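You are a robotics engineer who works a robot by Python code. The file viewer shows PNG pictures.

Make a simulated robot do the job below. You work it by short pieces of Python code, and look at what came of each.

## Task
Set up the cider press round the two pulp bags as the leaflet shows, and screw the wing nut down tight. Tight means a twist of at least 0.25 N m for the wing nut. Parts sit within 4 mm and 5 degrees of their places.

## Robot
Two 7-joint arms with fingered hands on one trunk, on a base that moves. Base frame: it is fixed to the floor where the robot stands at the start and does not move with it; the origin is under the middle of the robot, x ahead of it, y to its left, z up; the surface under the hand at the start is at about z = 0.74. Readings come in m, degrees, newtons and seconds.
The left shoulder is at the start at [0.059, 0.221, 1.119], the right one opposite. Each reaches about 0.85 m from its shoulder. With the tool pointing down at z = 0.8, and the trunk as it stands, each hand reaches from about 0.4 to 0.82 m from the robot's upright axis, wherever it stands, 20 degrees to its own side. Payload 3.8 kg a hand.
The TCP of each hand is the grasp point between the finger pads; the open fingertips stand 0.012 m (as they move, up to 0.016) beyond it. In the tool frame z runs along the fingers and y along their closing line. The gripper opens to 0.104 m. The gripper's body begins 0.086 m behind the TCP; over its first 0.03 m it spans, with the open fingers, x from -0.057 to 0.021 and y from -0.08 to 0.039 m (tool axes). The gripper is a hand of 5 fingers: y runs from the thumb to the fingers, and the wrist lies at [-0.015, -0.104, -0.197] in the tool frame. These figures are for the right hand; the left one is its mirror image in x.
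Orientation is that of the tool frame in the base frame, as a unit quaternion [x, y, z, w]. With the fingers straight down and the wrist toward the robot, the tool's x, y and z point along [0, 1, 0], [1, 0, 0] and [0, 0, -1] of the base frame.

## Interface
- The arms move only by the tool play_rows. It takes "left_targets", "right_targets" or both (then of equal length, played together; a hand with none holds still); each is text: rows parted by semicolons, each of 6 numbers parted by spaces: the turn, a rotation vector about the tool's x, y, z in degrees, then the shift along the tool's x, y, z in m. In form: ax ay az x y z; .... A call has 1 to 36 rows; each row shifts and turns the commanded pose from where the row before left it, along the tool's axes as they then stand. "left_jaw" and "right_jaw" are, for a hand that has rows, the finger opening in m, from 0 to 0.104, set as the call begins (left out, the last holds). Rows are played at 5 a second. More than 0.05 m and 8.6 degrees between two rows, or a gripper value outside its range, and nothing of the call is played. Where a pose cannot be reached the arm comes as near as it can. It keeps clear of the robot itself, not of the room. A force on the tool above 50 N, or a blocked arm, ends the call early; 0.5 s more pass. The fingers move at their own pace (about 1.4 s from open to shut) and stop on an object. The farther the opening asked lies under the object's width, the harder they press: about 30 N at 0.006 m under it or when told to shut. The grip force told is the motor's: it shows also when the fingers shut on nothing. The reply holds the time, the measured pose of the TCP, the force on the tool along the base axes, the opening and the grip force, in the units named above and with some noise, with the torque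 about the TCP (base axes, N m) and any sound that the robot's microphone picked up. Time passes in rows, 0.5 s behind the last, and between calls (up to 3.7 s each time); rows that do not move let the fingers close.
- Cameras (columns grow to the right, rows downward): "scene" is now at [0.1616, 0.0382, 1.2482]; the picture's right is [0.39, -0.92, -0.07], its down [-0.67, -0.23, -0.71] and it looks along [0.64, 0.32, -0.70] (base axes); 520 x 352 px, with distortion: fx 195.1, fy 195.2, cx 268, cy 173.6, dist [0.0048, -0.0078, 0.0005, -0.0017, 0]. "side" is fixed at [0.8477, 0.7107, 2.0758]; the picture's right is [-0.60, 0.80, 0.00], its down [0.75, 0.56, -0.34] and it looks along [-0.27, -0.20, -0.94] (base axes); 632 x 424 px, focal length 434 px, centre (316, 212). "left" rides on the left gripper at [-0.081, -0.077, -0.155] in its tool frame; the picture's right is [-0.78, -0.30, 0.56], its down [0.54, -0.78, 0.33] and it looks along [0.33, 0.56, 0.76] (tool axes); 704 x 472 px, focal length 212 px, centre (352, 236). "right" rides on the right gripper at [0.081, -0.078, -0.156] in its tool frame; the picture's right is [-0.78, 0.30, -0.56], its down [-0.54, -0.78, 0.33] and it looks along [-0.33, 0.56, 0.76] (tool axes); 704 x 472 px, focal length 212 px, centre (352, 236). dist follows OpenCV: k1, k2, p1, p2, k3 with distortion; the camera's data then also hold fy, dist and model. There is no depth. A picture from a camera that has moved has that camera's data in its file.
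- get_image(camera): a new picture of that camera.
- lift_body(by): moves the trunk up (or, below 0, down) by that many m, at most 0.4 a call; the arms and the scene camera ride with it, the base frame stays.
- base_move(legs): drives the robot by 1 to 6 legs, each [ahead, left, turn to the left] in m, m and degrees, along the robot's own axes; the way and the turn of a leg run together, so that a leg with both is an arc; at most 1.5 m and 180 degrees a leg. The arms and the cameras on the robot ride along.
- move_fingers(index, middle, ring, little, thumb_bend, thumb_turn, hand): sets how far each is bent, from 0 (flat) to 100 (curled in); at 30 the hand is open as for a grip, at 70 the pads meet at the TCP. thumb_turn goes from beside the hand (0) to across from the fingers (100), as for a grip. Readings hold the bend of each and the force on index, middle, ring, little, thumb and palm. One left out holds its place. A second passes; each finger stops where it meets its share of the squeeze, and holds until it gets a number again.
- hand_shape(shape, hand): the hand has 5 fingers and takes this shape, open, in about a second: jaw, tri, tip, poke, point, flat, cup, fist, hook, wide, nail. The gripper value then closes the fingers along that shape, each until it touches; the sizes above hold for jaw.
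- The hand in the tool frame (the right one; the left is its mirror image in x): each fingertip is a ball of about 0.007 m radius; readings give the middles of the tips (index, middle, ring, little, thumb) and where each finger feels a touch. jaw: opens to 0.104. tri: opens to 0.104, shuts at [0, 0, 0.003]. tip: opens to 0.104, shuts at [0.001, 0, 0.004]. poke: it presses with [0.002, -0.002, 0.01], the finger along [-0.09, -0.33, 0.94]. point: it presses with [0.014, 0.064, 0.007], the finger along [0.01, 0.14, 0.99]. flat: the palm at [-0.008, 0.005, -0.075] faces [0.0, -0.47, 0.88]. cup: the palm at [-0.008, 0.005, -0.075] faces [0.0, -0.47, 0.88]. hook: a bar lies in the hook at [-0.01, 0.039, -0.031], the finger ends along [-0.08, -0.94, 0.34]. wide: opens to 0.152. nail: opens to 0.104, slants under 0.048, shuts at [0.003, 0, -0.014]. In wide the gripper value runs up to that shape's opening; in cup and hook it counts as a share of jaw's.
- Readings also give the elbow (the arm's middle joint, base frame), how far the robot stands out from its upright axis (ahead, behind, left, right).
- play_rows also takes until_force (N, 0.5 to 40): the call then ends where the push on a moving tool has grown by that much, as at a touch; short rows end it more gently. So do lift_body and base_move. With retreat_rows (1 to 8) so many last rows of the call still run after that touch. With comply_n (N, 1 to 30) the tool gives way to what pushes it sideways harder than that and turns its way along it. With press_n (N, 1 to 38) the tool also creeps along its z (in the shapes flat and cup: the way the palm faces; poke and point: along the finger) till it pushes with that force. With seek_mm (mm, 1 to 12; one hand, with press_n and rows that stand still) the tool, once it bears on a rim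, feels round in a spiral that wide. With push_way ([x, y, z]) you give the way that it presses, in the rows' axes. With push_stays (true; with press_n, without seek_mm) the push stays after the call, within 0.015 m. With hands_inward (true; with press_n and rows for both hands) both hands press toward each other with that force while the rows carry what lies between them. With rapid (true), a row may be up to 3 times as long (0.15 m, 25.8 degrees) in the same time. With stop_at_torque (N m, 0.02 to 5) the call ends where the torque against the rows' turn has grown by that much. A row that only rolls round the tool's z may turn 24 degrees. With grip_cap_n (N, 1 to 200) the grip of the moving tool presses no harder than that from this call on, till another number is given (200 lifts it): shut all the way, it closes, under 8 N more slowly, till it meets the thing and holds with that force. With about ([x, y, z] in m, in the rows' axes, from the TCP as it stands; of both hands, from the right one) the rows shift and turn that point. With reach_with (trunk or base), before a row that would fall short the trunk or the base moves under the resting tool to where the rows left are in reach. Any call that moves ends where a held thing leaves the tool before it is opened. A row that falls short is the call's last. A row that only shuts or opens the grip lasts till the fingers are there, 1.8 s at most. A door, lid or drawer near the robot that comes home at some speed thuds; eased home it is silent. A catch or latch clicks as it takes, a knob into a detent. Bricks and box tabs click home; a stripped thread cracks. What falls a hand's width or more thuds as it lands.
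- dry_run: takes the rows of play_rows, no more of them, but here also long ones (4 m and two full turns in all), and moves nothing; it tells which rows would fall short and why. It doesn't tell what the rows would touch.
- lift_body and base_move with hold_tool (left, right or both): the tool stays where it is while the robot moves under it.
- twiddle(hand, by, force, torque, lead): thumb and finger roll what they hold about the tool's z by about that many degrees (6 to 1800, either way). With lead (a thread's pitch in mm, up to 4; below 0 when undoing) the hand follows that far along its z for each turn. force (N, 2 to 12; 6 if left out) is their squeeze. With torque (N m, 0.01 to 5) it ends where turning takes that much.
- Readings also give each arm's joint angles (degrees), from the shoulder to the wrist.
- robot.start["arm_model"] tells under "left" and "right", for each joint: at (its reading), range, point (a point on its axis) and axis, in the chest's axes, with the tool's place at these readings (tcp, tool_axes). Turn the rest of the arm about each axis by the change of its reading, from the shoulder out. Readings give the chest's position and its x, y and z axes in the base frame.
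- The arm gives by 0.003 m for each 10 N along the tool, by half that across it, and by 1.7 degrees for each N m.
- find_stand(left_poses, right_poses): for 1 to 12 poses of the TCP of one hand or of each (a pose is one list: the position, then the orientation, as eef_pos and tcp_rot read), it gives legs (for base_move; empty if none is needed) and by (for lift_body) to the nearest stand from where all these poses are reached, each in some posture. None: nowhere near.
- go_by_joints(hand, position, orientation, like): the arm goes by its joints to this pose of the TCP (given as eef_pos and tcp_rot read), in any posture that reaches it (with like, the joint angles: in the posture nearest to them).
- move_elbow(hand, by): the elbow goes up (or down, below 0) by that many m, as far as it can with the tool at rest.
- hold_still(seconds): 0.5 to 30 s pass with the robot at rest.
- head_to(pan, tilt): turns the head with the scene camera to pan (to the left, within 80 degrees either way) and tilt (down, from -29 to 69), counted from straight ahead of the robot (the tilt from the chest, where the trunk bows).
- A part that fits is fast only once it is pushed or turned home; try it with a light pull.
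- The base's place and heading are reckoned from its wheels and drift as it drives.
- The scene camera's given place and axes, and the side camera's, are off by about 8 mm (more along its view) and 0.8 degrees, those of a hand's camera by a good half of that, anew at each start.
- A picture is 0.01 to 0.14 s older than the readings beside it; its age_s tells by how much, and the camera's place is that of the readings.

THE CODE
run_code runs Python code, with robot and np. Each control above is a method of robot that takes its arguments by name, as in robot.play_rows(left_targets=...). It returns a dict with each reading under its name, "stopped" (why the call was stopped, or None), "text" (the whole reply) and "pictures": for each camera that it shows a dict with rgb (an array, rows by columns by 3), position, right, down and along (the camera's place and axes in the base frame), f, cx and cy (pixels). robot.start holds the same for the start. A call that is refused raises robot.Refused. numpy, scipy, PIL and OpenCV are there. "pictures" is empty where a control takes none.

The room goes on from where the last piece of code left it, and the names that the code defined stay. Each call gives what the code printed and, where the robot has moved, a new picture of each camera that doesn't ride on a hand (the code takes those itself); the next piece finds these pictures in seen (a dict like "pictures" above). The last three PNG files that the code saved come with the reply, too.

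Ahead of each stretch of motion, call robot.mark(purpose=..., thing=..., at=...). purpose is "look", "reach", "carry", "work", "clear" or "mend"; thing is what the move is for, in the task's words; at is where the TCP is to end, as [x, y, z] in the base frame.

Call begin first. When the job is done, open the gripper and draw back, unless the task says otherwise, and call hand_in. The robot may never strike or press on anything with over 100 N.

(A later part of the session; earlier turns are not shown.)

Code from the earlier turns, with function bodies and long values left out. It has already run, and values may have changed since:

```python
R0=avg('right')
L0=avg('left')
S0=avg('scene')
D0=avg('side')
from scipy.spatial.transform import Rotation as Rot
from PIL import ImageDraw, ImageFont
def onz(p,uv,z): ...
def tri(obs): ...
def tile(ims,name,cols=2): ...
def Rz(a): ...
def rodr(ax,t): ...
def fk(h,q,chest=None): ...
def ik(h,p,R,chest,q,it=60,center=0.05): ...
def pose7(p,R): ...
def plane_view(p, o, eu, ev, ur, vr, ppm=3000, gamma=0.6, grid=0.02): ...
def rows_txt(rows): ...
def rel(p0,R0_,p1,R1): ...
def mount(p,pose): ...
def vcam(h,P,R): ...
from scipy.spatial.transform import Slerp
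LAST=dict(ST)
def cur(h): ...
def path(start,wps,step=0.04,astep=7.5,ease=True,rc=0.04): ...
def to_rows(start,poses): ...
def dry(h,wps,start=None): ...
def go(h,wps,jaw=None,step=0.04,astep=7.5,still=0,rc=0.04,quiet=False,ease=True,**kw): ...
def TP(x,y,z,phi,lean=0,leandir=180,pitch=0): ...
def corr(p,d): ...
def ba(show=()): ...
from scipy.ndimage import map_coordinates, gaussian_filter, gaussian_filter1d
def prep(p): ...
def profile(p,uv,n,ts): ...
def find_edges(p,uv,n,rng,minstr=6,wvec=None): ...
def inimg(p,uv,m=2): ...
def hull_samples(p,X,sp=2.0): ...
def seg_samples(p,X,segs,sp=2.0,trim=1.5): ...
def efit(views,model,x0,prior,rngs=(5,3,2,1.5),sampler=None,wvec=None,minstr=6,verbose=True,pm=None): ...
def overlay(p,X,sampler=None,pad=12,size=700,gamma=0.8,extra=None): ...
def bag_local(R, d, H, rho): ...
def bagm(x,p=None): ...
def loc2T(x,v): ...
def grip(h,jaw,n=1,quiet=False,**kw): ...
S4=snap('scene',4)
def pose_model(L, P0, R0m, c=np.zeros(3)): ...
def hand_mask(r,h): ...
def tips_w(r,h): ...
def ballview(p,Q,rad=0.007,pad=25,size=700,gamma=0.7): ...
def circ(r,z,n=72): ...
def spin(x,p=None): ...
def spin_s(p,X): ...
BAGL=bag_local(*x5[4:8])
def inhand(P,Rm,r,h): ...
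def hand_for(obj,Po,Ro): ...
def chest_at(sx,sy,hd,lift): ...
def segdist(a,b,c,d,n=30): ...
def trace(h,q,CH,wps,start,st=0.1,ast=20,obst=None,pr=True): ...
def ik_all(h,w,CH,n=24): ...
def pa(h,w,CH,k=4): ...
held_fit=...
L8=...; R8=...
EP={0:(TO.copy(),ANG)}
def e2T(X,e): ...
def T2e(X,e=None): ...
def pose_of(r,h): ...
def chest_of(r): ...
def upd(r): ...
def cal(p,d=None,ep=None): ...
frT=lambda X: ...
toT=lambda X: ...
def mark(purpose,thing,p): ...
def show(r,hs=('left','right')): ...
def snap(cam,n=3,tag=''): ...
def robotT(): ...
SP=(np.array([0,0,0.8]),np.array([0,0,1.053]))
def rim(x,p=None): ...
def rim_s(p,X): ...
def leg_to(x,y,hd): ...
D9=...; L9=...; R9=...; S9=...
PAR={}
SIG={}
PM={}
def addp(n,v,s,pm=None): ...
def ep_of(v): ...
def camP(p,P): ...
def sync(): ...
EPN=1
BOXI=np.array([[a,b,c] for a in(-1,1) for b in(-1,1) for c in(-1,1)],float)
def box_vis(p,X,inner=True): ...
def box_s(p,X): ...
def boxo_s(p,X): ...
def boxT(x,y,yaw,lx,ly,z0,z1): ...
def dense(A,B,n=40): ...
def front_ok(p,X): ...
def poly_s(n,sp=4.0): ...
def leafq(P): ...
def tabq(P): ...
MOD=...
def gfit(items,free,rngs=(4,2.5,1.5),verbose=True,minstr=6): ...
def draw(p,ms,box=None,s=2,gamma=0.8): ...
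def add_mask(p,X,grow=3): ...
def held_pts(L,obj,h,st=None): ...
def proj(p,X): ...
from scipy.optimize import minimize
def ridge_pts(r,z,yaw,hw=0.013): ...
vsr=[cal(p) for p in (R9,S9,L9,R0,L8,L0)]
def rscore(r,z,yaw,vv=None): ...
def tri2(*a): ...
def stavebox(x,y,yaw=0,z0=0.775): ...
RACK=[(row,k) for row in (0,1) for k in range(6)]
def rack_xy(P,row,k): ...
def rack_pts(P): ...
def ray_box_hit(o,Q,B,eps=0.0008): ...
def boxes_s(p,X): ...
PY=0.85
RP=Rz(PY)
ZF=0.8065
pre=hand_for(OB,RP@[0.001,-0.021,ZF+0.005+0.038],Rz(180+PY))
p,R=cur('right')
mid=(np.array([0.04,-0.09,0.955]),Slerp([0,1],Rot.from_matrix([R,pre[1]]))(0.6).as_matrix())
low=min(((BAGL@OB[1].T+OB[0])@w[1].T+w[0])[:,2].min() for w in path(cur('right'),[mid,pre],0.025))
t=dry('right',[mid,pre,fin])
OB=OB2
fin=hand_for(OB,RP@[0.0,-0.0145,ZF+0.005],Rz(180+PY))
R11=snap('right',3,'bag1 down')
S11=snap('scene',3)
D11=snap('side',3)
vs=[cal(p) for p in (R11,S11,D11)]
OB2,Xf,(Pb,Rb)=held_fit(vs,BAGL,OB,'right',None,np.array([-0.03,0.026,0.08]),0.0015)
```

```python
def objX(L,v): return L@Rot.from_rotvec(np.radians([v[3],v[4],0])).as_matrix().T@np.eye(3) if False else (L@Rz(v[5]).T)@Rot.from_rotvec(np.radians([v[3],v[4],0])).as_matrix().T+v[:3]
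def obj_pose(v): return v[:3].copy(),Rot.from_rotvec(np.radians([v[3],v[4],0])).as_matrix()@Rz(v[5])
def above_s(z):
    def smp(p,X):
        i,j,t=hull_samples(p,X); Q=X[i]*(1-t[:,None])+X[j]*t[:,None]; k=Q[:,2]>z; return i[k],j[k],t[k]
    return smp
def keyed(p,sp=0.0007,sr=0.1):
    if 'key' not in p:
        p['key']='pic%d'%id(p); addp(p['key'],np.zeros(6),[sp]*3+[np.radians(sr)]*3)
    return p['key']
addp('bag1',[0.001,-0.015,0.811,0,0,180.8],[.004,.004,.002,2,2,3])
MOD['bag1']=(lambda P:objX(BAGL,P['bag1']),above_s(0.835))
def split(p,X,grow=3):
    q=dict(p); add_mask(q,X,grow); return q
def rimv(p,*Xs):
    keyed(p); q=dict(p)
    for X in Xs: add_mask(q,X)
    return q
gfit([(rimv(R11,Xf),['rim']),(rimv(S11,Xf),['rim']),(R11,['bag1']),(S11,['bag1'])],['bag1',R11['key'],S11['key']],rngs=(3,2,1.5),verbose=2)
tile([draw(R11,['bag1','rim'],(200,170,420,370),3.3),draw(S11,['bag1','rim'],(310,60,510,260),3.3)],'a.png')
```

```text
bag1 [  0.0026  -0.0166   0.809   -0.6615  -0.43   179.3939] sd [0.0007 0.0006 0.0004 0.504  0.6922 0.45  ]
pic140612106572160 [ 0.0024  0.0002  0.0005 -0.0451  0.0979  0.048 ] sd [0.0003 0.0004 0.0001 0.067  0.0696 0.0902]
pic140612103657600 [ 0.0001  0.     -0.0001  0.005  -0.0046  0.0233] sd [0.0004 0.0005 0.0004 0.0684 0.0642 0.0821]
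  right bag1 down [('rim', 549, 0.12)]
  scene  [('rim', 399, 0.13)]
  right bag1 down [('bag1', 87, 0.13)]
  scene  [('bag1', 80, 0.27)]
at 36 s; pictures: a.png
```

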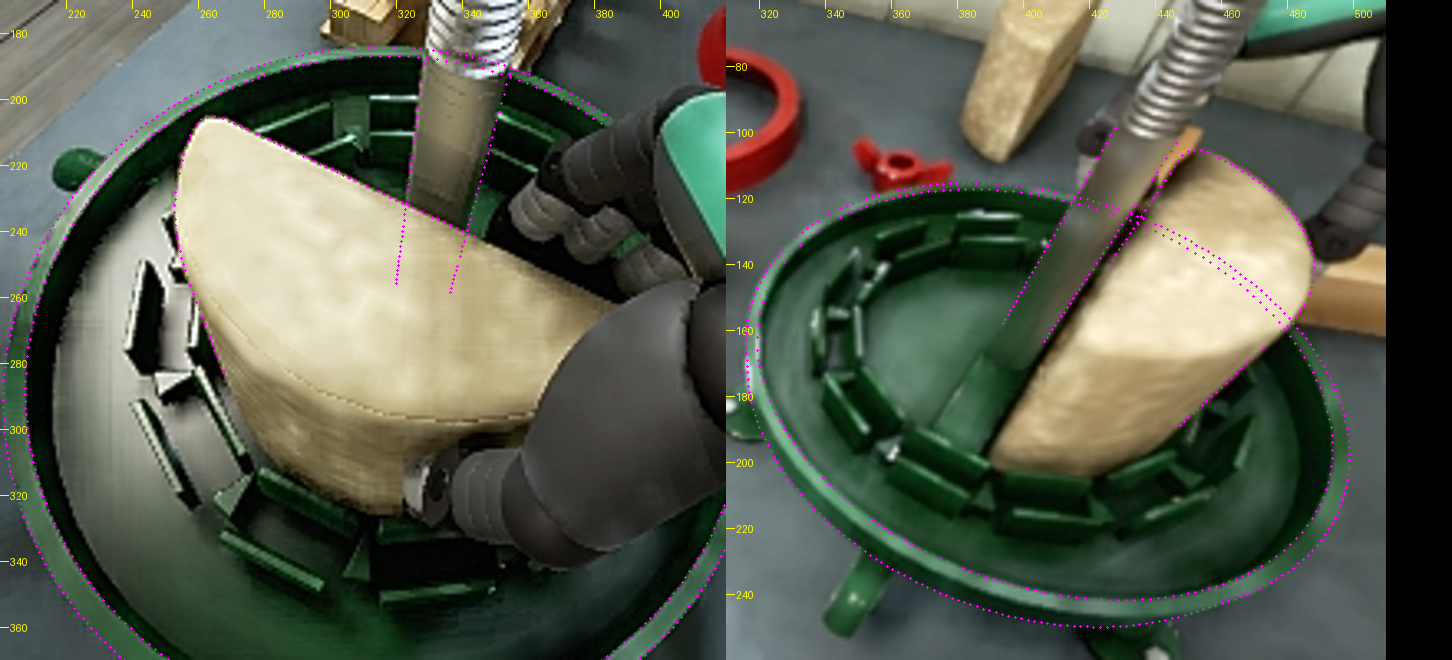

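```python
p,R=cur('right'); c=np.array([0.0023,-0.016,0]); dR=Rz(1.2)
p2=dR@(p-c)+c+[-0.0021,0.0026,0]; R2_=dR@R
def rows_go(h,poses,jaw=None,quiet=False,**kw):
    a=dict(kw); a[h+'_targets']=rows_txt(to_rows(cur(h),poses))
    if jaw is not None: a[h+'_jaw']=jaw
    r=upd(robot.play_rows(**a))
    if not quiet: show(r,(h,))
    return r
r=rows_go('right',[((p+p2)/2+[0,0,0.0018],R),(p2+[0,0,0.0015],R2_),(p2+[0,0,-0.0015],R2_)])
mark('clear','right pulp bag',p2+[0.02,0,0.09])
r=grip('right',0.068,1)
R12=snap('right',3,'bag1 let go'); S12=snap('scene',3); D12=snap('side',3)
PAR['bag1']=np.array([0.0,-0.0135,0.810,0,0,180.8]); PM['bag1']=PAR['bag1'].copy(); SIG['bag1']=np.array([.004,.004,.002,.3,.3,3])
Xf=MOD['bag1'][0](PAR)
gfit([(rimv(R12,Xf),['rim']),(rimv(S12,Xf),['rim']),(R12,['bag1']),(S12,['bag1'])],['bag1',R12['key'],S12['key']],rngs=(3,2,1.5),verbose=2)
print(tips_w(LAST,'right'))
tile([draw(R12,['bag1','rim'],(200,170,420,370),3.3),draw(S12,['bag1','rim'],(310,60,510,260),3.3)],'a.png')
```

```text
right T [ 0.0307 -0.0312  0.893 ] phi 96.7 z [-0.419 -0.036 -0.907] F [ 0.1 -1.7 -1.5] M [ 0.01 -0.11 -0.03] w 0.0335 g 30.4
   q [101.6, 45.6, -70.0, 89.5, -56.2, 83.4, 156.1] ff [17.0, 8.4, 4.0, 0.6, 29.9, 0.0] bend [57.0, 58.0, 59.0, 62.0, 55.0, 100.0] elbow [-0.039 -0.393  0.984]
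t 36.8 | right joints allow a turn about the tool's z of: [10.0, -60.0]
right T [ 0.0304 -0.0313  0.8931] phi 96.6 z [-0.422 -0.038 -0.906] F [ 0.5  0.2 -0.3] M [-0.   -0.02  0.03] w 0.0686 g 0.1
   q [101.6, 45.6, -69.9, 89.5, -56.1, 83.5, 156.2] ff [0.1, 0.0, 0.0, 0.0, 0.1, 0.0] bend [44.0, 44.0, 44.0, 46.0, 43.0, 99.0] elbow [-0.039 -0.393  0.984]
t 39.6 | right joints allow a turn about the tool's z of: [10.0, -60.0]
   tips [[0.0063, 0.0408, 0.0047], [-0.0108, 0.0405, 0.0047], [-0.0281, 0.0426, -0.0004], [-0.0419, 0.0412, -0.0124], [0.0, -0.0434, 0.0037]]
bag1 [  0.0005  -0.0124   0.8092  -0.1002  -0.0031 180.1973] sd [0.0003 0.0003 0.0003 0.2385 0.2659 0.269 ]
pic140612119741120 [ 0.0023 -0.0001  0.0004  0.0139  0.1279  0.0382] sd [0.0003 0.0004 0.0001 0.0667 0.0668 0.0869]
pic140612105756032 [ 0.0001  0.     -0.0002 -0.0033 -0.0082  0.0204] sd [0.0004 0.0005 0.0004 0.0691 0.0639 0.0819]
  right bag1 let go [('rim', 547, 0.11)]
  scene  [('rim', 393, 0.14)]
  right bag1 let go [('bag1', 86, 0.12)]
  scene  [('bag1', 80, 0.16)]
[[ 0.018   0.0084  0.892 ]
 [ 0.0334  0.01    0.8848]
 [ 0.0509  0.0141  0.8821]
 [ 0.0685  0.0147  0.8871]
 [ 0.0338 -0.0745  0.8892]]
at 40 s; pictures: scene, side, a.png
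```

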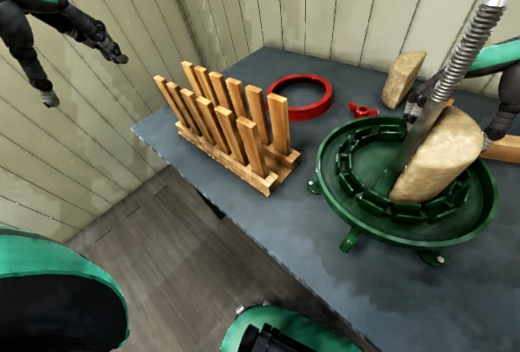

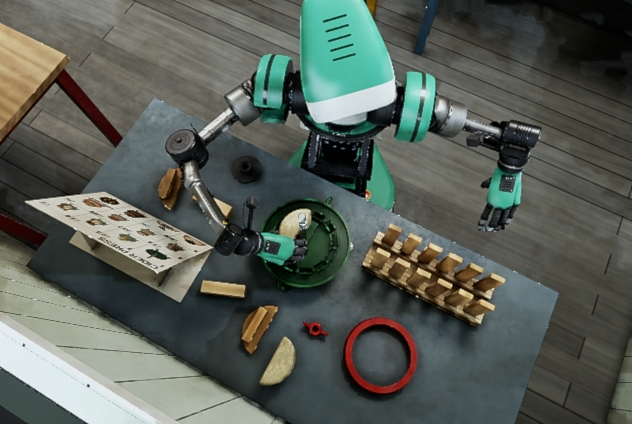

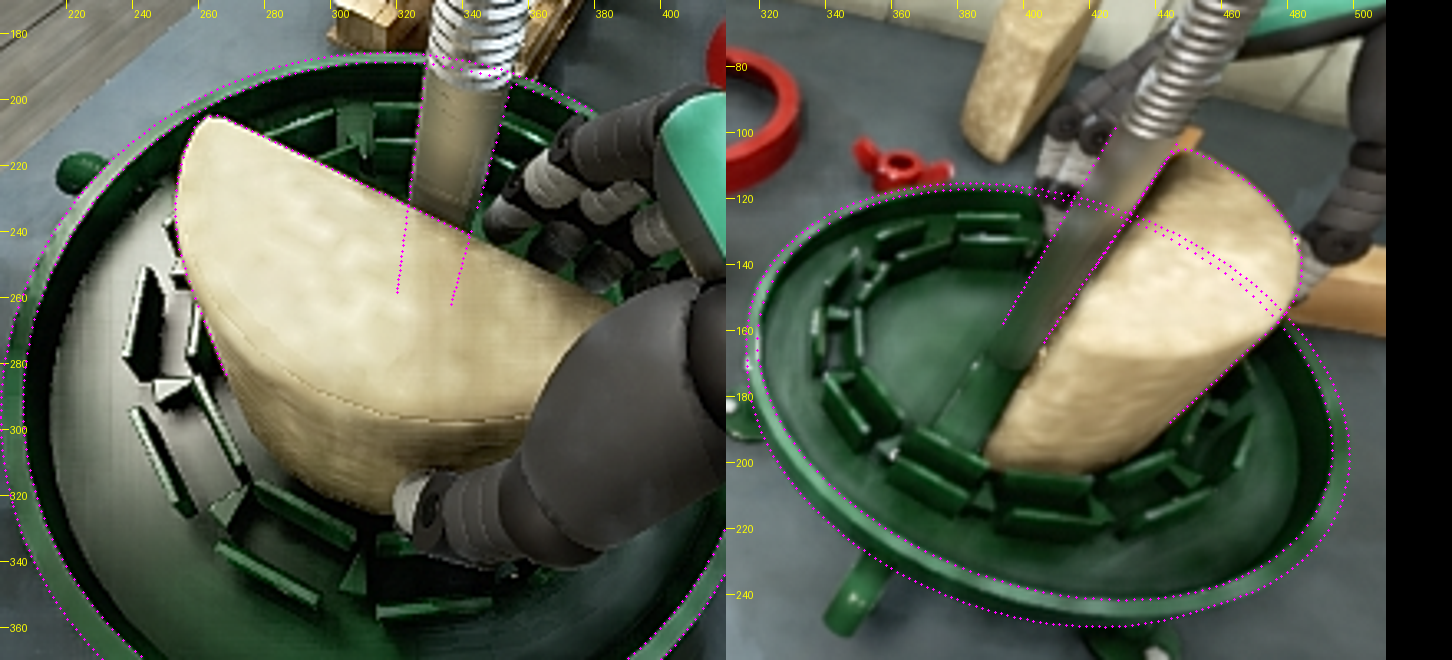

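```python
ims=[]
for p in (S11,S12,S4,R11):
    pp,RR=pose_of(p['state'],'right'); im=plane_view(cal(p),pp,RR[:,1],RR[:,2],(-0.10,0.07),(-0.13,0.03),4200,0.55,0.01); d=ImageDraw.Draw(im)
    t=p['state']['right_fingertips'][4]; u,v=(t[1]+0.10)*4200,(t[2]+0.13)*4200; d.ellipse([u-29,v-29,u+29,v+29],outline=(255,255,0)); ims.append(im)
tile(ims,'a.png')
addp('bag2',[0.335,0.079,0.739,0,0,0],[.004,.004,.002,.1,.1,3]); MOD['bag2']=(lambda P:objX(BAGL,P['bag2']),hull_samples)
gfit([(p,['bag2']) for p in (R0,S12,D12,R8,L9)],['bag2'],rngs=(3,2,1.5),verbose=2)
```

```text
bag2 [ 0.3351  0.0809  0.7389 -0.0054 -0.0028 -0.4364] sd [0.0004 0.0002 0.0004 0.0955 0.0982 0.2647]
  right  [('bag2', 91, 0.32)]
  scene  [('bag2', 80, 0.24)]
  side  [('bag2', 65, 0.17)]
  right bag1 lowered [('bag2', 55, 0.23)]
  left  [('bag2', 55, 0.11)]
at 40 s; pictures: a.png
```

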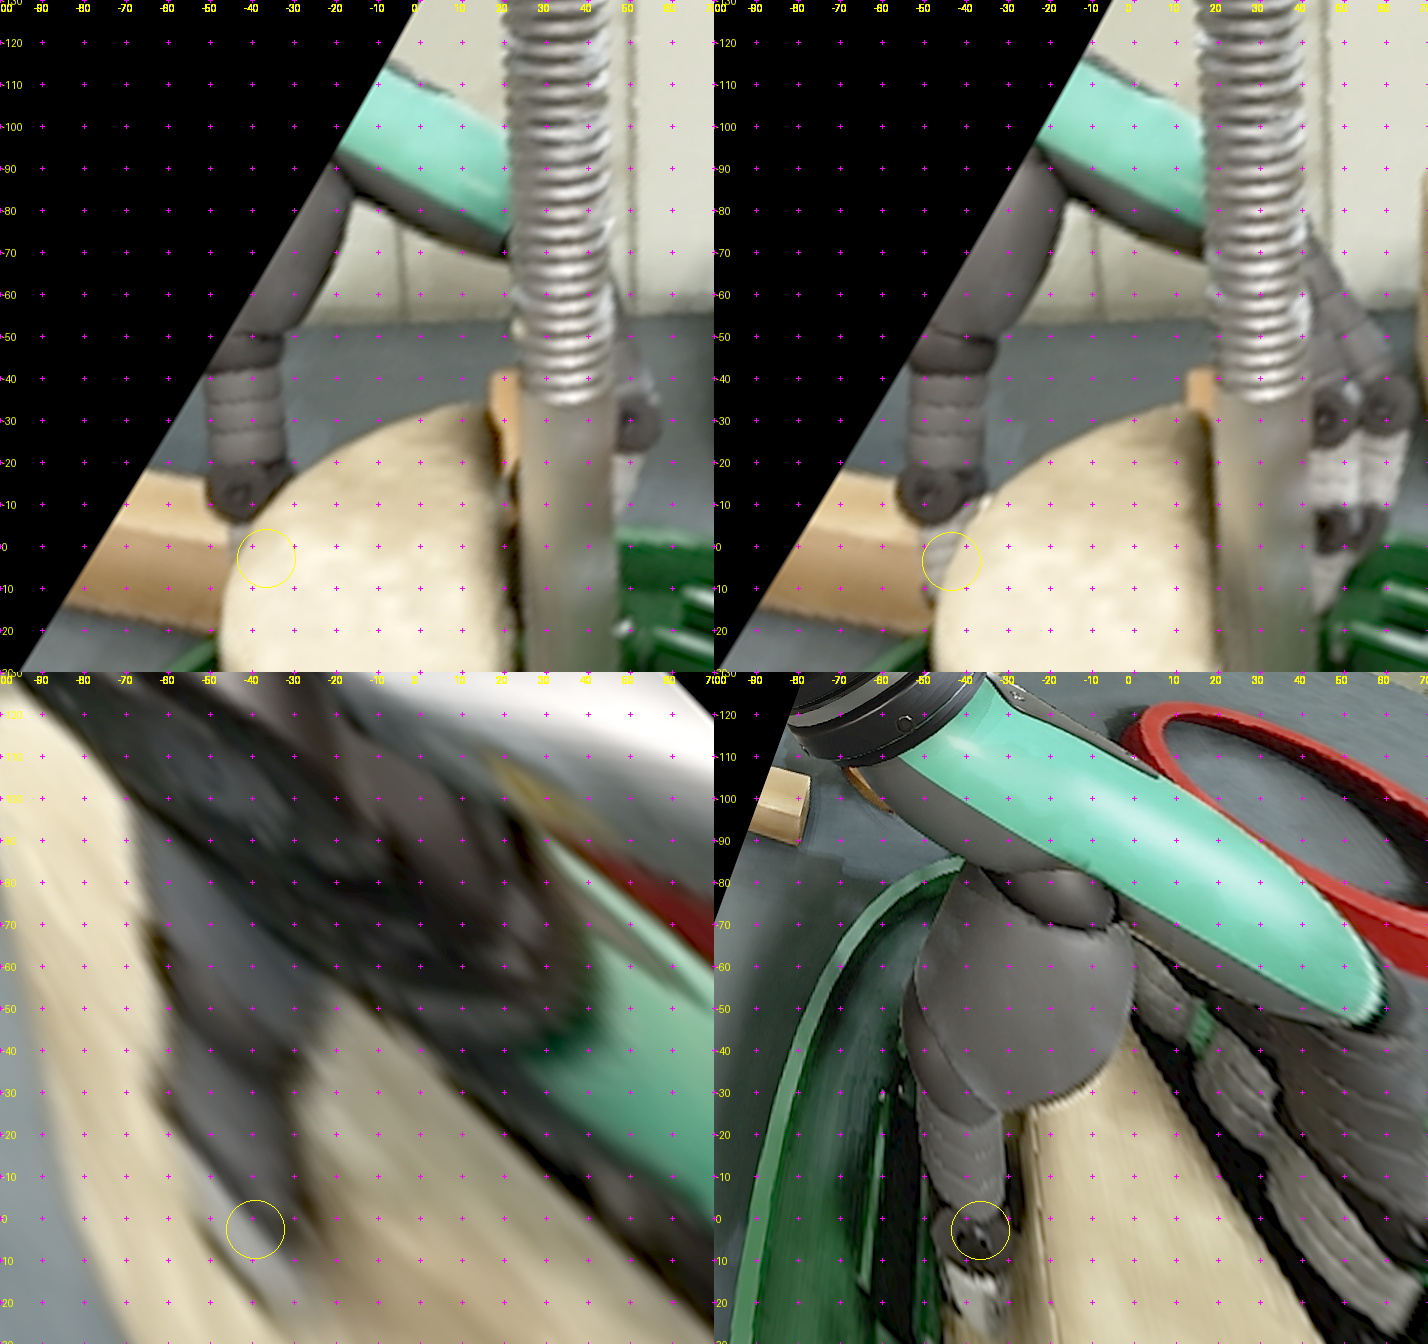

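```python
def hand_pts(h,w=0.1):
    # rough spheres (x,y,z,r) of the right hand, wrist and camera
    t=w/2+0.007; S=[]
    for x,dz in ((0.006,0),(-0.011,0),(-0.028,-0.004),(-0.043,-0.018)):
        k=(x,0.024+0.45*t,-0.034+dz*0.5)
        for a,b,r_ in (((x,t,0.004+dz),k,0.008),(k,(x,0.028,-0.075),0.009)):
            S+=[np.r_[q,r_] for q in dense(a,b,5)]
    k=(0,-0.026-0.36*t,-0.046)
    S+=[np.r_[q,0.0095] for q in dense((0,-t,0.003),k,6)]+[np.r_[q,0.015] for q in dense((0.002,k[1]+0.004,-0.058),(0.006,-0.027,-0.08),3)]
    for x in(0.008,-0.016,-0.042): S+=[np.r_[q,0.016] for q in dense((x,0.022,-0.083),(-0.015+(x+0.016)*0.6,-0.045,-0.115),5)]
    S+=[np.r_[q,0.034] for q in dense((-0.015,-0.066,-0.146),(-0.015,-0.104,-0.197),3)]
    S+=[np.r_[0.083,-0.083,-0.165,0.022],np.r_[0.05,-0.08,-0.175,0.01],np.r_[-0.015,-0.104,-0.197,0.05]]
    S=np.array(S)
    if h=='left': S[:,0]*=-1
    return S
def d_cyl(S,c,r_,z1,r0=0):
    rr=np.hypot(S[:,0]-c[0],S[:,1]-c[1]); dr=np.maximum(rr-r_,r0-rr) if r0 else rr-r_; dz=S[:,2]-z1
    return np.where((dr>0)&(dz>0),np.hypot(dr,dz),np.maximum(dr,dz))-S[:,3]
def world_S(h,w,op=0.1):
    S=hand_pts(h,op); return np.c_[S[:,:3]@w[1].T+w[0],S[:,3]]
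def clear(h,w,op=0.1): return float(d_cyl(world_S(h,w,op),(0,0),0.0105,1.053).min())
CH=chest_of(LAST); q=np.radians(LAST['right_joint angles']); p,R=cur('right')
b2=PAR['bag2']; g=loc2T([b2[0],b2[1],b2[5]],[-0.022,0.0335,0.8135]); gr=TP(*g,90+b2[5],32,180+b2[5]); pre=(gr[0]+[-0.02,0,0.085],gr[1])
out=[(p+[0.024,-0.001,0.045],R),TP(0.13,-0.10,1.03,90,0)]
print([round(clear('right',w,0.068),3) for w in path((p,R),out,0.02)]); q1=trace('right',q,CH,out,(p,R),pr=False); print(np.degrees(q1[0]),q1[1:])
sols=ik_all('right',pre,CH,40)
for o in sols[:6]: print(np.degrees(o[0]).round(),round(o[1]),o[2].round(2),round(o[3],3))
pa('right',gr,CH)
qf=[o[0] for o in sols if o[0][5]<0][0]
for s in np.linspace(0,1,11):
    qq=q1[0]*(1-s)+qf*s; pp,RR,pts,_=fk('right',qq,CH); print(pp.round(3),round(clear('right',(pp,RR),0.08),3),round(segdist(pts[3],pts[5],*SP),3))
plc=TP(-0.022,0.0145+0.0335,0.8135+0.0715,90+PY,32,180); print(clear('right',plc,0.06))
for lf in (-0.1,0): 
    CHx=chest_at(*robotT(),lf); t=trace('right',qf,CHx,[TP(0.2,0.11,1.04,90,32),TP(-0.03,0.075,1.04,90,32),plc],pre,pr=False); print(np.degrees(t[0]),t[1:])
print([round(clear('right',w,0.06),3) for w in path(pre,[TP(0.24,0.12,1.04,90,32),TP(-0.03,0.075,1.04,90,32),plc],0.03)])
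```

```text
[0.007, 0.015, 0.024, 0.034, 0.046, 0.058, 0.072, 0.085, 0.099, 0.113, 0.118]
[130.8116  49.8829 -83.7174  78.8842 -57.4942  85.0816 145.3756] (np.float64(0.0), 21, np.float64(0.24))
[ 107.   10.  -66.   44. -105.   57.  128.] 33 [-0.03 -0.21  1.  ] 0.133
[103.   9. -57.  44.  67. -60. -53.] 32 [-0.03 -0.21  0.99] 0.131
   [ 100.    6.  -66.   33. -104.   49.  119.] 29 [-0.04 -0.19  0.97] 0.13
   [ 98.   5. -58.  33.  70. -51. -61.] 28 [-0.04 -0.19  0.96] 0.128
   [ 90.  -6. -15.  33.  31. -60. -71.] 17 [-0.06 -0.16  0.94] 0.106
[ 0.13 -0.1   1.03] 0.116 0.303
[ 0.137 -0.019  1.072] 0.107 0.289
[0.152 0.045 1.13 ] 0.157 0.273
[0.182 0.084 1.19 ] 0.135 0.257
[0.229 0.098 1.233] 0.127 0.239
[0.287 0.094 1.244] 0.139 0.221
[0.342 0.084 1.215] 0.156 0.202
[0.378 0.078 1.149] 0.164 0.183
[0.383 0.082 1.063] 0.155 0.165
[0.353 0.095 0.974] 0.136 0.147
[0.293 0.115 0.898] 0.106 0.131
0.002779004882405945
[107.3151  42.5439 -78.2152 132.7358  56.7554 -71.3257  11.3942] (np.float64(0.0), 11, np.float64(0.126))
[ 78.728   41.2481 -80.0253 124.1422  39.3801 -62.8848   5.3083] (np.float64(0.0), 20, np.float64(0.126))
[0.101, 0.091, 0.082, 0.08, 0.081, 0.078, 0.071, 0.063, 0.062, 0.069, 0.062, 0.045, 0.029, 0.022, 0.021, 0.022, 0.018, 0.013, 0.009, 0.004, 0.003]
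at 40 s; pictures: none, as the robot has not moved
```

```python
def jpath(h,qa,qb,CH,op=0.08):
    mx=-9;mc=9;ms=9;mz=9
    for s in np.linspace(0,1,21):
        pp,RR,pts,_=fk(h,qa*(1-s)+qb*s,CH); S=world_S(h,(pp,RR),op)
        mx=max(mx,(S[:,0]+S[:,3]).max()); mz=min(mz,(S[:,2]-S[:,3]).min()); mc=min(mc,clear(h,(pp,RR),op)); ms=min(ms,segdist(pts[3],pts[5],*SP))
    return np.round([mx,mz,mc,ms],3)
for e in [TP(0.19,0.05,1.02,90,32),TP(0.2,0.06,1.04,90,40),TP(0.22,0.08,1.0,90,40),TP(0.17,0.02,1.06,90,32)]:
    qf2=ik('right',*e,CH,qf); print(e[0],np.degrees(qf2[0]).round(),qf2[1:],jpath('right',q1[0],qf2[0],CH))
mark('clear','right pulp bag',out[-1][0])
t=dry('right',out); print(t)
if t.startswith('every'): r=go('right',out,step=0.03,rc=0.02)
```

```text
[0.19 0.05 1.02] [112.  29. -61.  81.  76. -74. -32.] (np.float64(1.280335388645976e-16), np.float64(40.525596553453056)) [0.312 1.005 0.05  0.17 ]
[0.2  0.06 1.04] [112.  28. -61.  82.  69. -72. -32.] (np.float64(4.61003770713251e-16), np.float64(42.67750725245036)) [0.3   1.018 0.044 0.163]
[0.22 0.08 1.  ] [108.  25. -61.  78.  65. -68. -34.] (np.float64(3.183003067467088e-16), np.float64(46.647219425179074)) [0.316 0.985 0.023 0.136]
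[0.17 0.02 1.06] [117.  34. -61.  85.  81. -78. -30.] (np.float64(2.477223859928178e-16), np.float64(36.79151054835981)) [0.299 1.018 0.09  0.206]
every row is in reach
right T [ 0.1285 -0.1001  1.0286] phi 90.0 z [ 0.006  0.002 -1.   ] F [ 0.8  0.2 -1.2] M [ 0.03 -0.02  0.02] w 0.0692 g 0.1
   q [118.4, 48.2, -65.2, 80.0, -67.7, 91.2, 149.0] ff [0.0, 0.0, 0.1, 0.1, 0.0, 0.0] bend [44.0, 44.0, 44.0, 46.0, 43.0, 99.0] elbow [-0.048 -0.405  1.049]
t 41.9 | right joints allow a turn about the tool's z of: [20.0, -50.0]
at 42 s; pictures: scene, side
```

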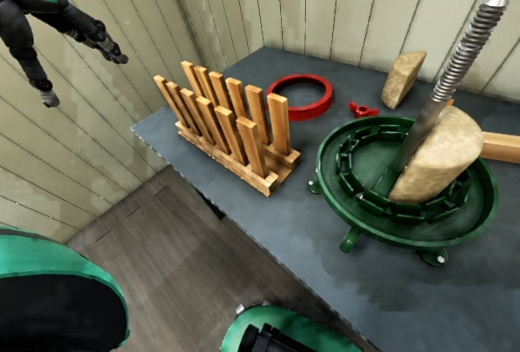

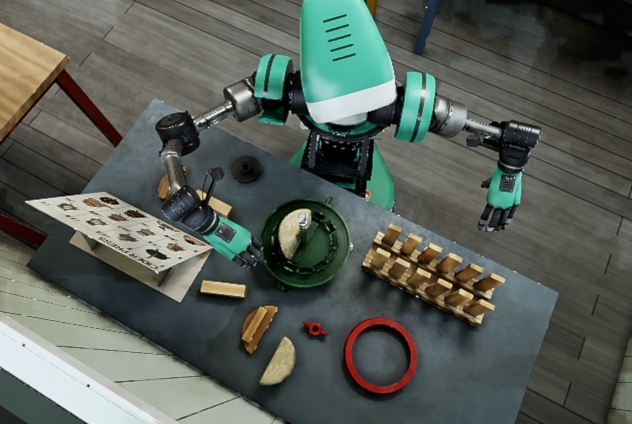

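```python
def gbj(h,w,q):
    p=T2e(w[0]); R=Rz(EP[EPN][1])@w[1]
    r=upd(robot.go_by_joints(hand=h,position=[float(v) for v in p],orientation=[float(v) for v in Rot.from_matrix(R).as_quat()],like=[float(v) for v in np.degrees(q)])); show(r,(h,)); return r
CH=chest_of(LAST); q=np.radians(LAST['right_joint angles'])
e=TP(0.22,0.03,1.06,90,32); qf2=ik('right',*e,CH,qf); jp=jpath('right',q,qf2[0],CH); print(np.degrees(qf2[0]).round(),qf2[1:],jp)
pre=(gr[0]+[-0.012,0,0.075],gr[1])
print(trace('right',qf2[0],CH,[pre,gr],e,pr=False),min(clear('right',w,0.085) for w in path(e,[pre,gr])))
if jp[0]<0.39 and jp[2]>0.07:
    mark('reach','left pulp bag',gr[0])
    r=gbj('right',e,qf2[0])
    if not r['stopped'] and r['right_joint angles'][5]<0:
        t=dry('right',[pre,gr]); print(t)
        if t.startswith('every'):
            r=go('right',[pre],jaw=0.086,step=0.035,still=1)
            R13=snap('right',3,'pre bag2'); S13=snap('scene',3); D13=snap('side',3)
            draw(R13,['bag2','rim','B']).save('a.png')
```

```text
[117.  27. -59.  70.  79. -77. -40.] (np.float64(2.701040501254211e-16), np.float64(37.72969419077385)) [0.348 1.016 0.094 0.208]
(array([ 1.7363,  0.0984, -1.0889,  0.5815,  1.2817, -0.8711, -1.0637]), np.float64(0.0), 29, np.float64(0.129)) 0.07060717169253039
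right T [0.2189 0.0306 1.06  ] phi 90.0 z [ 0.53  -0.    -0.848] F [-0.5  0.1  0.2] M [ 0.01  0.05 -0.02] w 0.0693 g 0.0
   q [117.6, 27.7, -62.2, 70.1, 80.7, -75.7, -39.4] ff [0.0, 0.1, 0.0, 0.0, 0.0, 0.1] bend [44.0, 44.0, 44.0, 46.0, 43.0, 99.0] elbow [-0.025 -0.307  1.06 ]
t 46.2 | 
every row is in reach
right T [0.3013 0.1145 0.8888] phi 89.8 z [ 0.53  -0.003 -0.848] F [-0.8  0.3  0.2] M [ 0.02  0.01 -0.01] w 0.0876 g 0.0
   q [105.5, 8.2, -64.3, 38.8, 75.2, -56.2, -55.8] ff [0.0, 0.1, 0.0, 0.0, 0.1, 0.0] bend [37.0, 37.0, 37.0, 37.0, 36.0, 98.0] elbow [-0.032 -0.205  1.005]
t 48.1 | right joints allow a turn about the tool's z of: [120.0, -10.0]
at 48 s; pictures: scene, side, a.png
```

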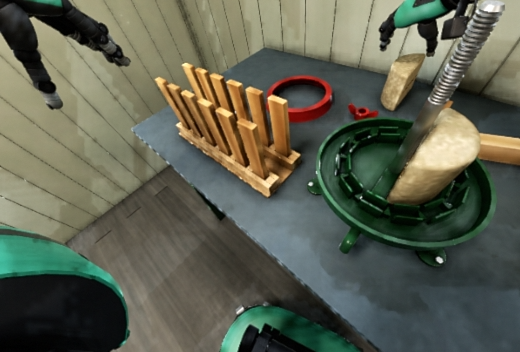

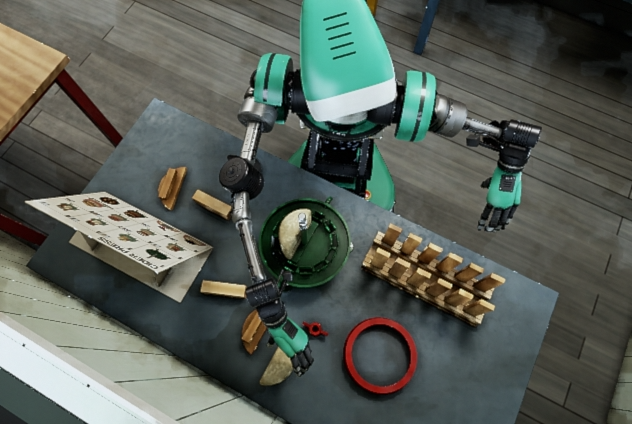

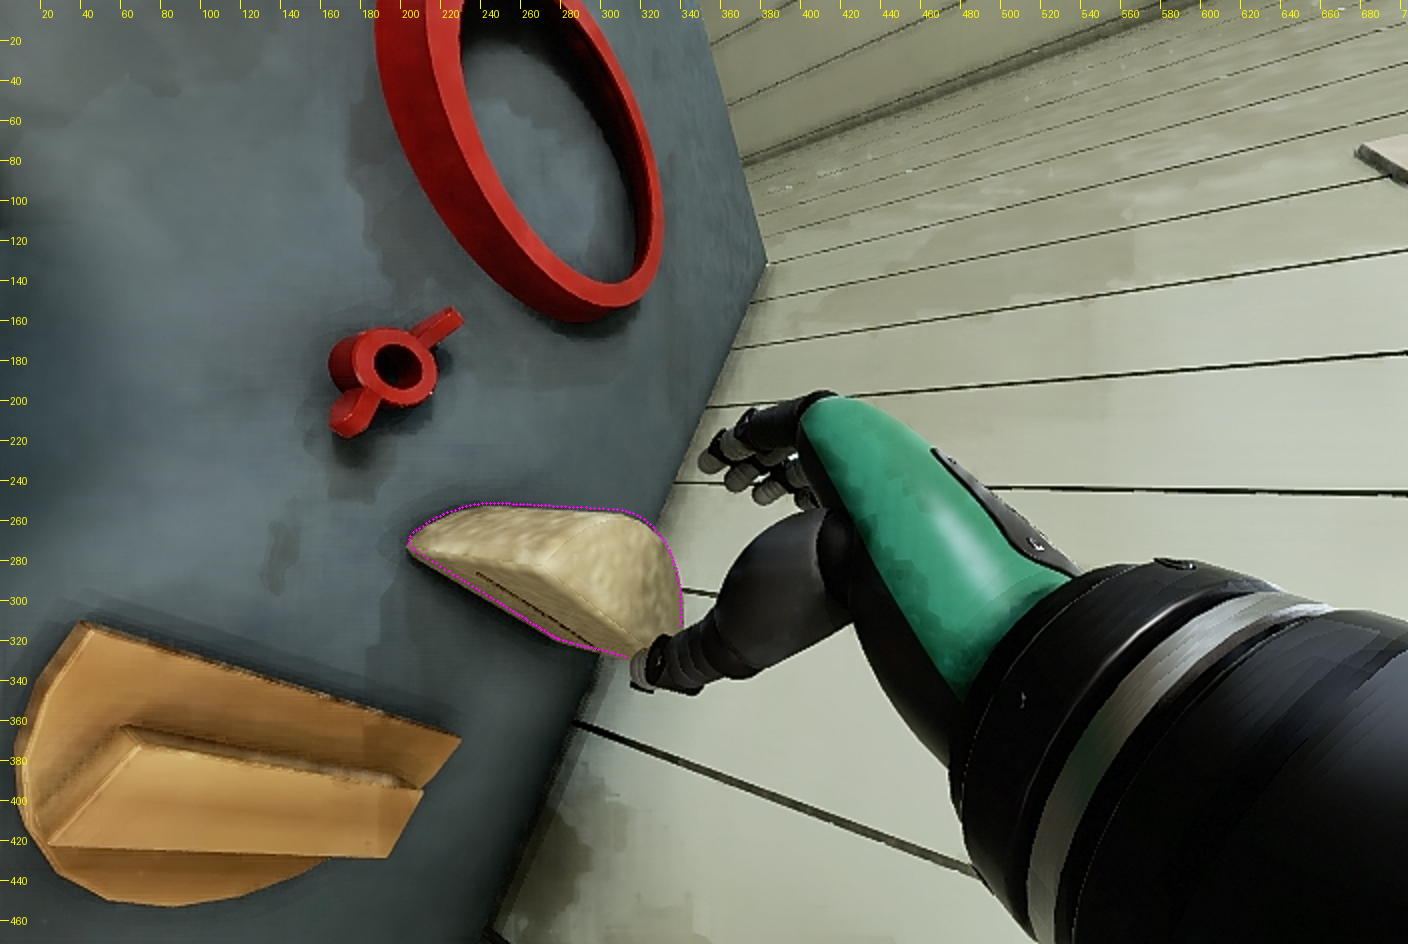

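```python
PM['bag2']=PAR['bag2'].copy(); SIG['bag2']=np.array([.002,.002,.001,.1,.1,1])
gfit([(R13,['bag2'])],['bag2'],rngs=(3,2,1.5),verbose=2)
b2=PAR['bag2']; g=loc2T([b2[0],b2[1],b2[5]],[-0.0235,0.0335,0.8135]); gr=TP(*g,90+b2[5],32,180+b2[5]); print(g)
r=go('right',[gr],step=0.022)
R14=snap('right',2,'at bag2'); PM['bag2']=PAR['bag2'].copy()
gfit([(R14,['bag2'])],['bag2'],rngs=(4,2,1.5),verbose=2)
Pb,Rb=obj_pose(PAR['bag2']); tb=(tips_w(LAST,'right')-Pb)@Rb; print(tb)
if not r['stopped'] and -0.028<tb[4,0]<-0.018 and np.linalg.norm(r['right_contact_force'])<3:
    r=grip('right',0.02,1)
    mark('carry','left pulp bag',[-0.022,0.048,0.885])
    p,R=cur('right'); OB=inhand(Pb,Rb,LAST,'right')
    r=go('right',[(p+[-0.004,0,0.03],R)],step=0.015,still=1)
    R15=snap('right',3,'bag2 lifted'); S15=snap('scene',3); D15=snap('side',3)
    vs=[cal(p) for p in (R15,S15,D15)]
    OB,Xf,(Pb,Rb)=held_fit(vs,BAGL,OB,'right',None,np.array([-0.02,0.026,0.08]),0.002,rngs=(5,3,2,1.5))
    print((tips_w(LAST,'right')-Pb)@Rb)
    tile([overlay(v,Xf,pad=30,gamma=0.7) for v in vs],'a.png')
```

```text
bag2 [ 0.335   0.0784  0.74    0.0052 -0.0009  0.0415] sd [0.0004 0.0002 0.0006 0.0939 0.0986 0.1851]
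  right pre bag2 [('bag2', 155, 0.14)]
[0.3115 0.1119 0.8135]
right T [0.3104 0.1139 0.8144] phi 89.8 z [ 0.53  -0.003 -0.848] F [ 0.   0.7 -0.1] M [0.   0.02 0.01] w 0.0876 g 0.1
   q [100.1, 7.0, -66.4, 34.7, 77.0, -49.0, -60.3] ff [0.0, 0.1, 0.1, 0.0, 0.0, 0.0] bend [37.0, 37.0, 37.0, 37.0, 36.0, 98.0] elbow [-0.035 -0.199  0.974]
t 49.6 | right joints allow a turn about the tool's z of: [110.0, 0.0]
bag2 [0.336  0.0799 0.7397 0.0068 0.0166 0.2181] sd [0.0004 0.0002 0.0006 0.0913 0.0979 0.1679]
  right at bag2 [('bag2', 131, 0.1)]
[[-0.0283  0.0836  0.0681]
 [-0.0146  0.0837  0.0781]
 [-0.0008  0.0835  0.0893]
 [ 0.0029  0.0847  0.1111]
 [-0.0243 -0.0167  0.0718]]
right T [0.3115 0.1142 0.8146] phi 89.9 z [ 0.53  -0.002 -0.848] F [ 0.2 -0.1  0.2] M [-0.1  -0.03  0.25] w 0.0487 g 29.9
   q [100.1, 6.9, -66.3, 34.5, 77.0, -49.0, -60.7] ff [7.8, 5.1, 4.0, 3.1, 19.8, 0.1] bend [57.0, 54.0, 54.0, 56.0, 48.0, 100.0] elbow [-0.035 -0.199  0.974]
t 50.9 | right joints allow a turn about the tool's z of: [110.0, 0.0]
   tips [[0.0062, 0.024, 0.0041], [-0.0116, 0.0289, 0.0039], [-0.0266, 0.0292, 0.0011], [-0.0434, 0.0282, -0.0121], [0.0007, -0.0387, 0.0029]]
right T [0.3078 0.1116 0.8433] phi 89.9 z [ 0.525 -0.    -0.851] F [ 0.1 -0.2 -6.6] M [0.06 0.12 0.04] w 0.0389 g 29.8
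   q [102.1, 8.8, -65.7, 38.3, 76.1, -52.2, -57.5] ff [14.9, 9.1, 4.5, 1.9, 31.3, 0.0] bend [57.0, 55.0, 55.0, 58.0, 55.0, 98.0] elbow [-0.032 -0.206  0.98 ]
t 52.4 | right joints allow a turn about the tool's z of: [120.0, -10.0]
fit [-0.0004  0.0002 -0.0017  2.6363  2.7595 -5.4269] 
 sd [0.0003 0.0002 0.0005 0.159  0.3752 0.1367] 
 res [(137, 0.13), (84, 0.29), (62, 0.42)]
[[-0.0294  0.0569  0.0679]
 [-0.0147  0.0616  0.0774]
 [-0.0043  0.0629  0.0904]
 [ 0.0011  0.0622  0.1086]
 [-0.022  -0.0051  0.0746]]
at 52 s; pictures: scene, side, a.png
```

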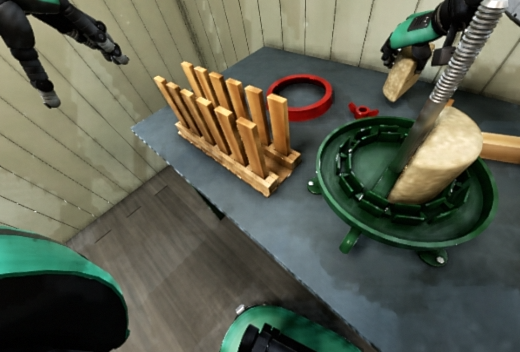

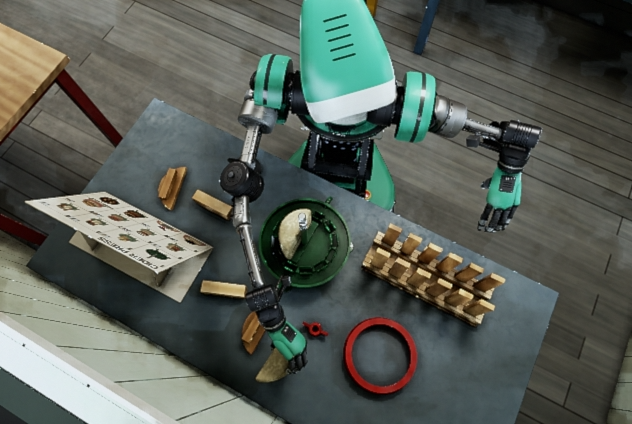

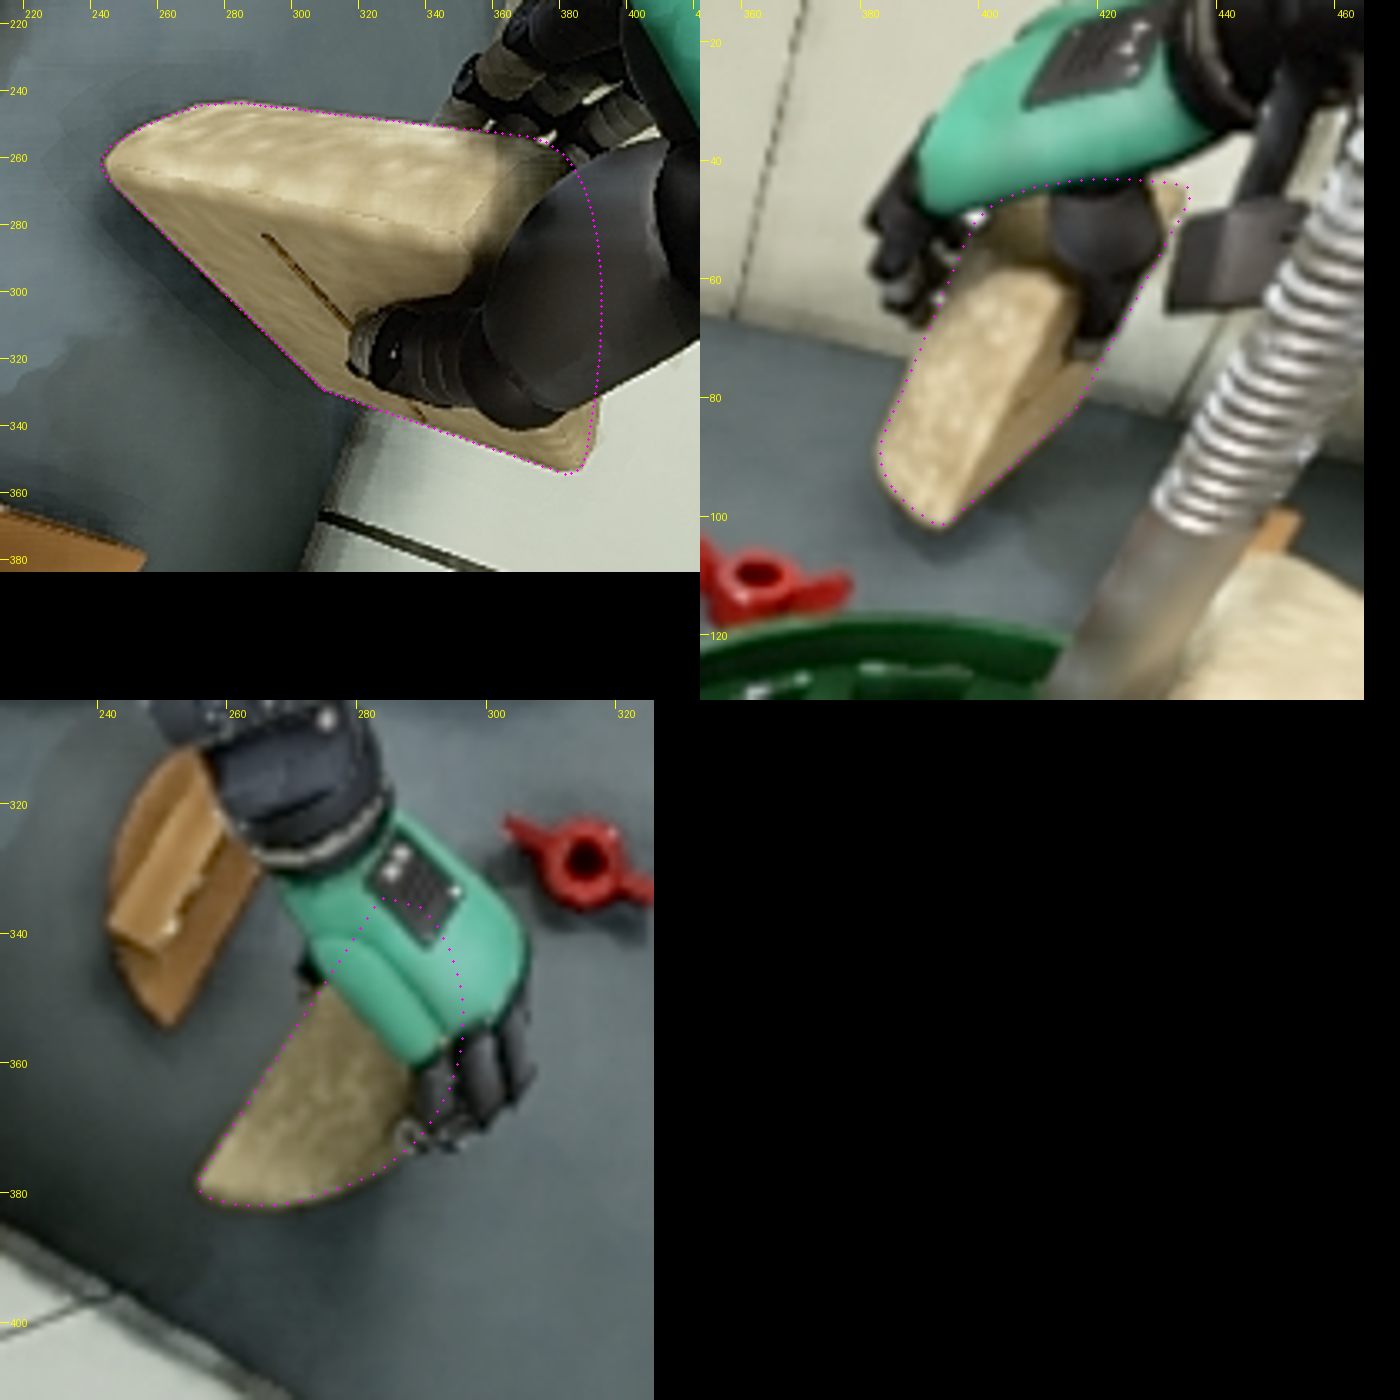

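```python
def chest_at(sx,sy,hd,lift):
    pitch=np.interp(lift,[-0.2,-0.1,0,0.1,0.256],[28,18.86,9.85,3,0]); cx=np.interp(lift,[-0.2,-0.1,0,0.1,0.256],[0.11,0.0643,0.02,-0.012,-0.025])
    cz=np.interp(lift,[-0.2,-0.1,0,0.256],[0.9,1.0144,1.1265,1.39])
    Rb_=Rz(hd); return np.array([sx,sy,0])+Rb_@[cx,0,cz],Rb_@Rot.from_euler('y',pitch,degrees=True).as_matrix()
RS=0.0884
def sock(th): return Rz(th+PY)@np.array([RS,0,0])
PHI={-60:-60,-30:-30,0:0,30:30,60:60,-90:-90,-120:60,90:-90,120:-60,-150:30,180:0,150:-30}
qL=np.radians([75,21,-81,87,42,-77,68])
def stand_eval(st,pr=False):
    CH=chest_at(*st); res=[]
    poses=[TP(x,y,z,0) for x in(-0.13,-0.05) for y in(0.22,0.52) for z in(0.9,1.03)]
    for th,ph in list(PHI.items())+[(60,-120),(-120,-120)]:
        s=sock(th); poses+=[TP(s[0],s[1],z,ph) for z in(0.96,1.03)]
    for w in poses:
        ph=np.degrees(np.arctan2(w[1][1,1],w[1][0,1]))-st[2]; q0=qL.copy(); q0[6]=np.radians(68+ph*1.1)
        q,e,m_=ik('left',*w,CH,q0,it=30); res.append(m_ if e<2e-3 else -e*100)
    return np.round(res).astype(int)
for st in [(-0.5,0.0,0,0.15),(-0.5,0.05,0,0.15),(-0.5,0.1,-10,0.15),(-0.5,0,0,0.1),(-0.5,0,0,0.2),(-0.47,0,0,0.2),(-0.5,-0.05,0,0.15),(-0.5,0.0,10,0.15),(-0.5,0.08,10,0.15),(-0.55,0,0,0.15)]:
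    print(st,stand_eval(st))
```

```text
(-0.5, 0.0, 0, 0.15) [11  0 42 33 26 16 55 46 37 38 40 41 41 39 29 25 15 13 34 35  8  9 45 39 36 32 13 14 26 22 23 19 24 20 32 30]
(-0.5, 0.05, 0, 0.15) [11  0 33 24 26 16 47 38 29 30 31 32 32 34 28 24 14 12 25 27  3  4 46 40 38 35 13 14 25 22 27 23 25 21 23 24]
(-0.5, 0.1, -10, 0.15) [ 7 -4 22 12 20 10 34 24 35 36 37 39 38 35 24 21 12 11 32 33  4  5 51 45 33 29 12 13 21 20 25 21 30 26 29 30]
(-0.5, 0, 0, 0.1) [ 4 -2 36 31 20 14 50 45 39 39 41 42 40 35 25 22 13 12 35 36  8 10 41 35 32 31 14 15 22 21 19 17 21 17 32 28]
(-0.5, 0, 0, 0.2) [19  4 49 36 33 20 63 49 35 37 37 40 38 41 33 28 18 15 31 34 10  8 48 43 42 36 15 14 31 26 28 22 24 22 29 32]
(-0.47, 0, 0, 0.2) [14 -2 45 32 28 13 57 44 39 41 41 43 42 41 30 25 15 13 36 38  8  8 50 45 35 29 12 12 27 20 23 16 29 25 34 35]
(-0.5, -0.05, 0, 0.15) [12  1 48 37 27 17 58 52 45 46 48 49 46 41 30 26 16 14 42 42  9 10 43 38 35 32 14 14 20 16 20 16 22 18 33 29]
(-0.5, 0.0, 10, 0.15) [18  7 48 39 34 25 63 54 22 23 25 26 26 27 25 27 17 15 18 20  2  3 40 36 45 42 15 16 29 26 31 27 -2 -1 15 17]
(-0.5, 0.08, 10, 0.15) [ 19   9  35  25  35  26  50  41   5   8   9  11  10  12   9  11   7   9  -1   3 -16 -16  34  35  45  46   6   6  27  25  38  35  -3  -2  -7  -2]
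(-0.55, 0, 0, 0.15) [20 10 50 41 36 27 66 57 29 31 32 34 34 36 33 30 19 16 25 27 10  9 41 36 48 45 17 16 32 28 33 30 -2 -2 22 24]
at 52 s; pictures: none, as the robot has not moved
```

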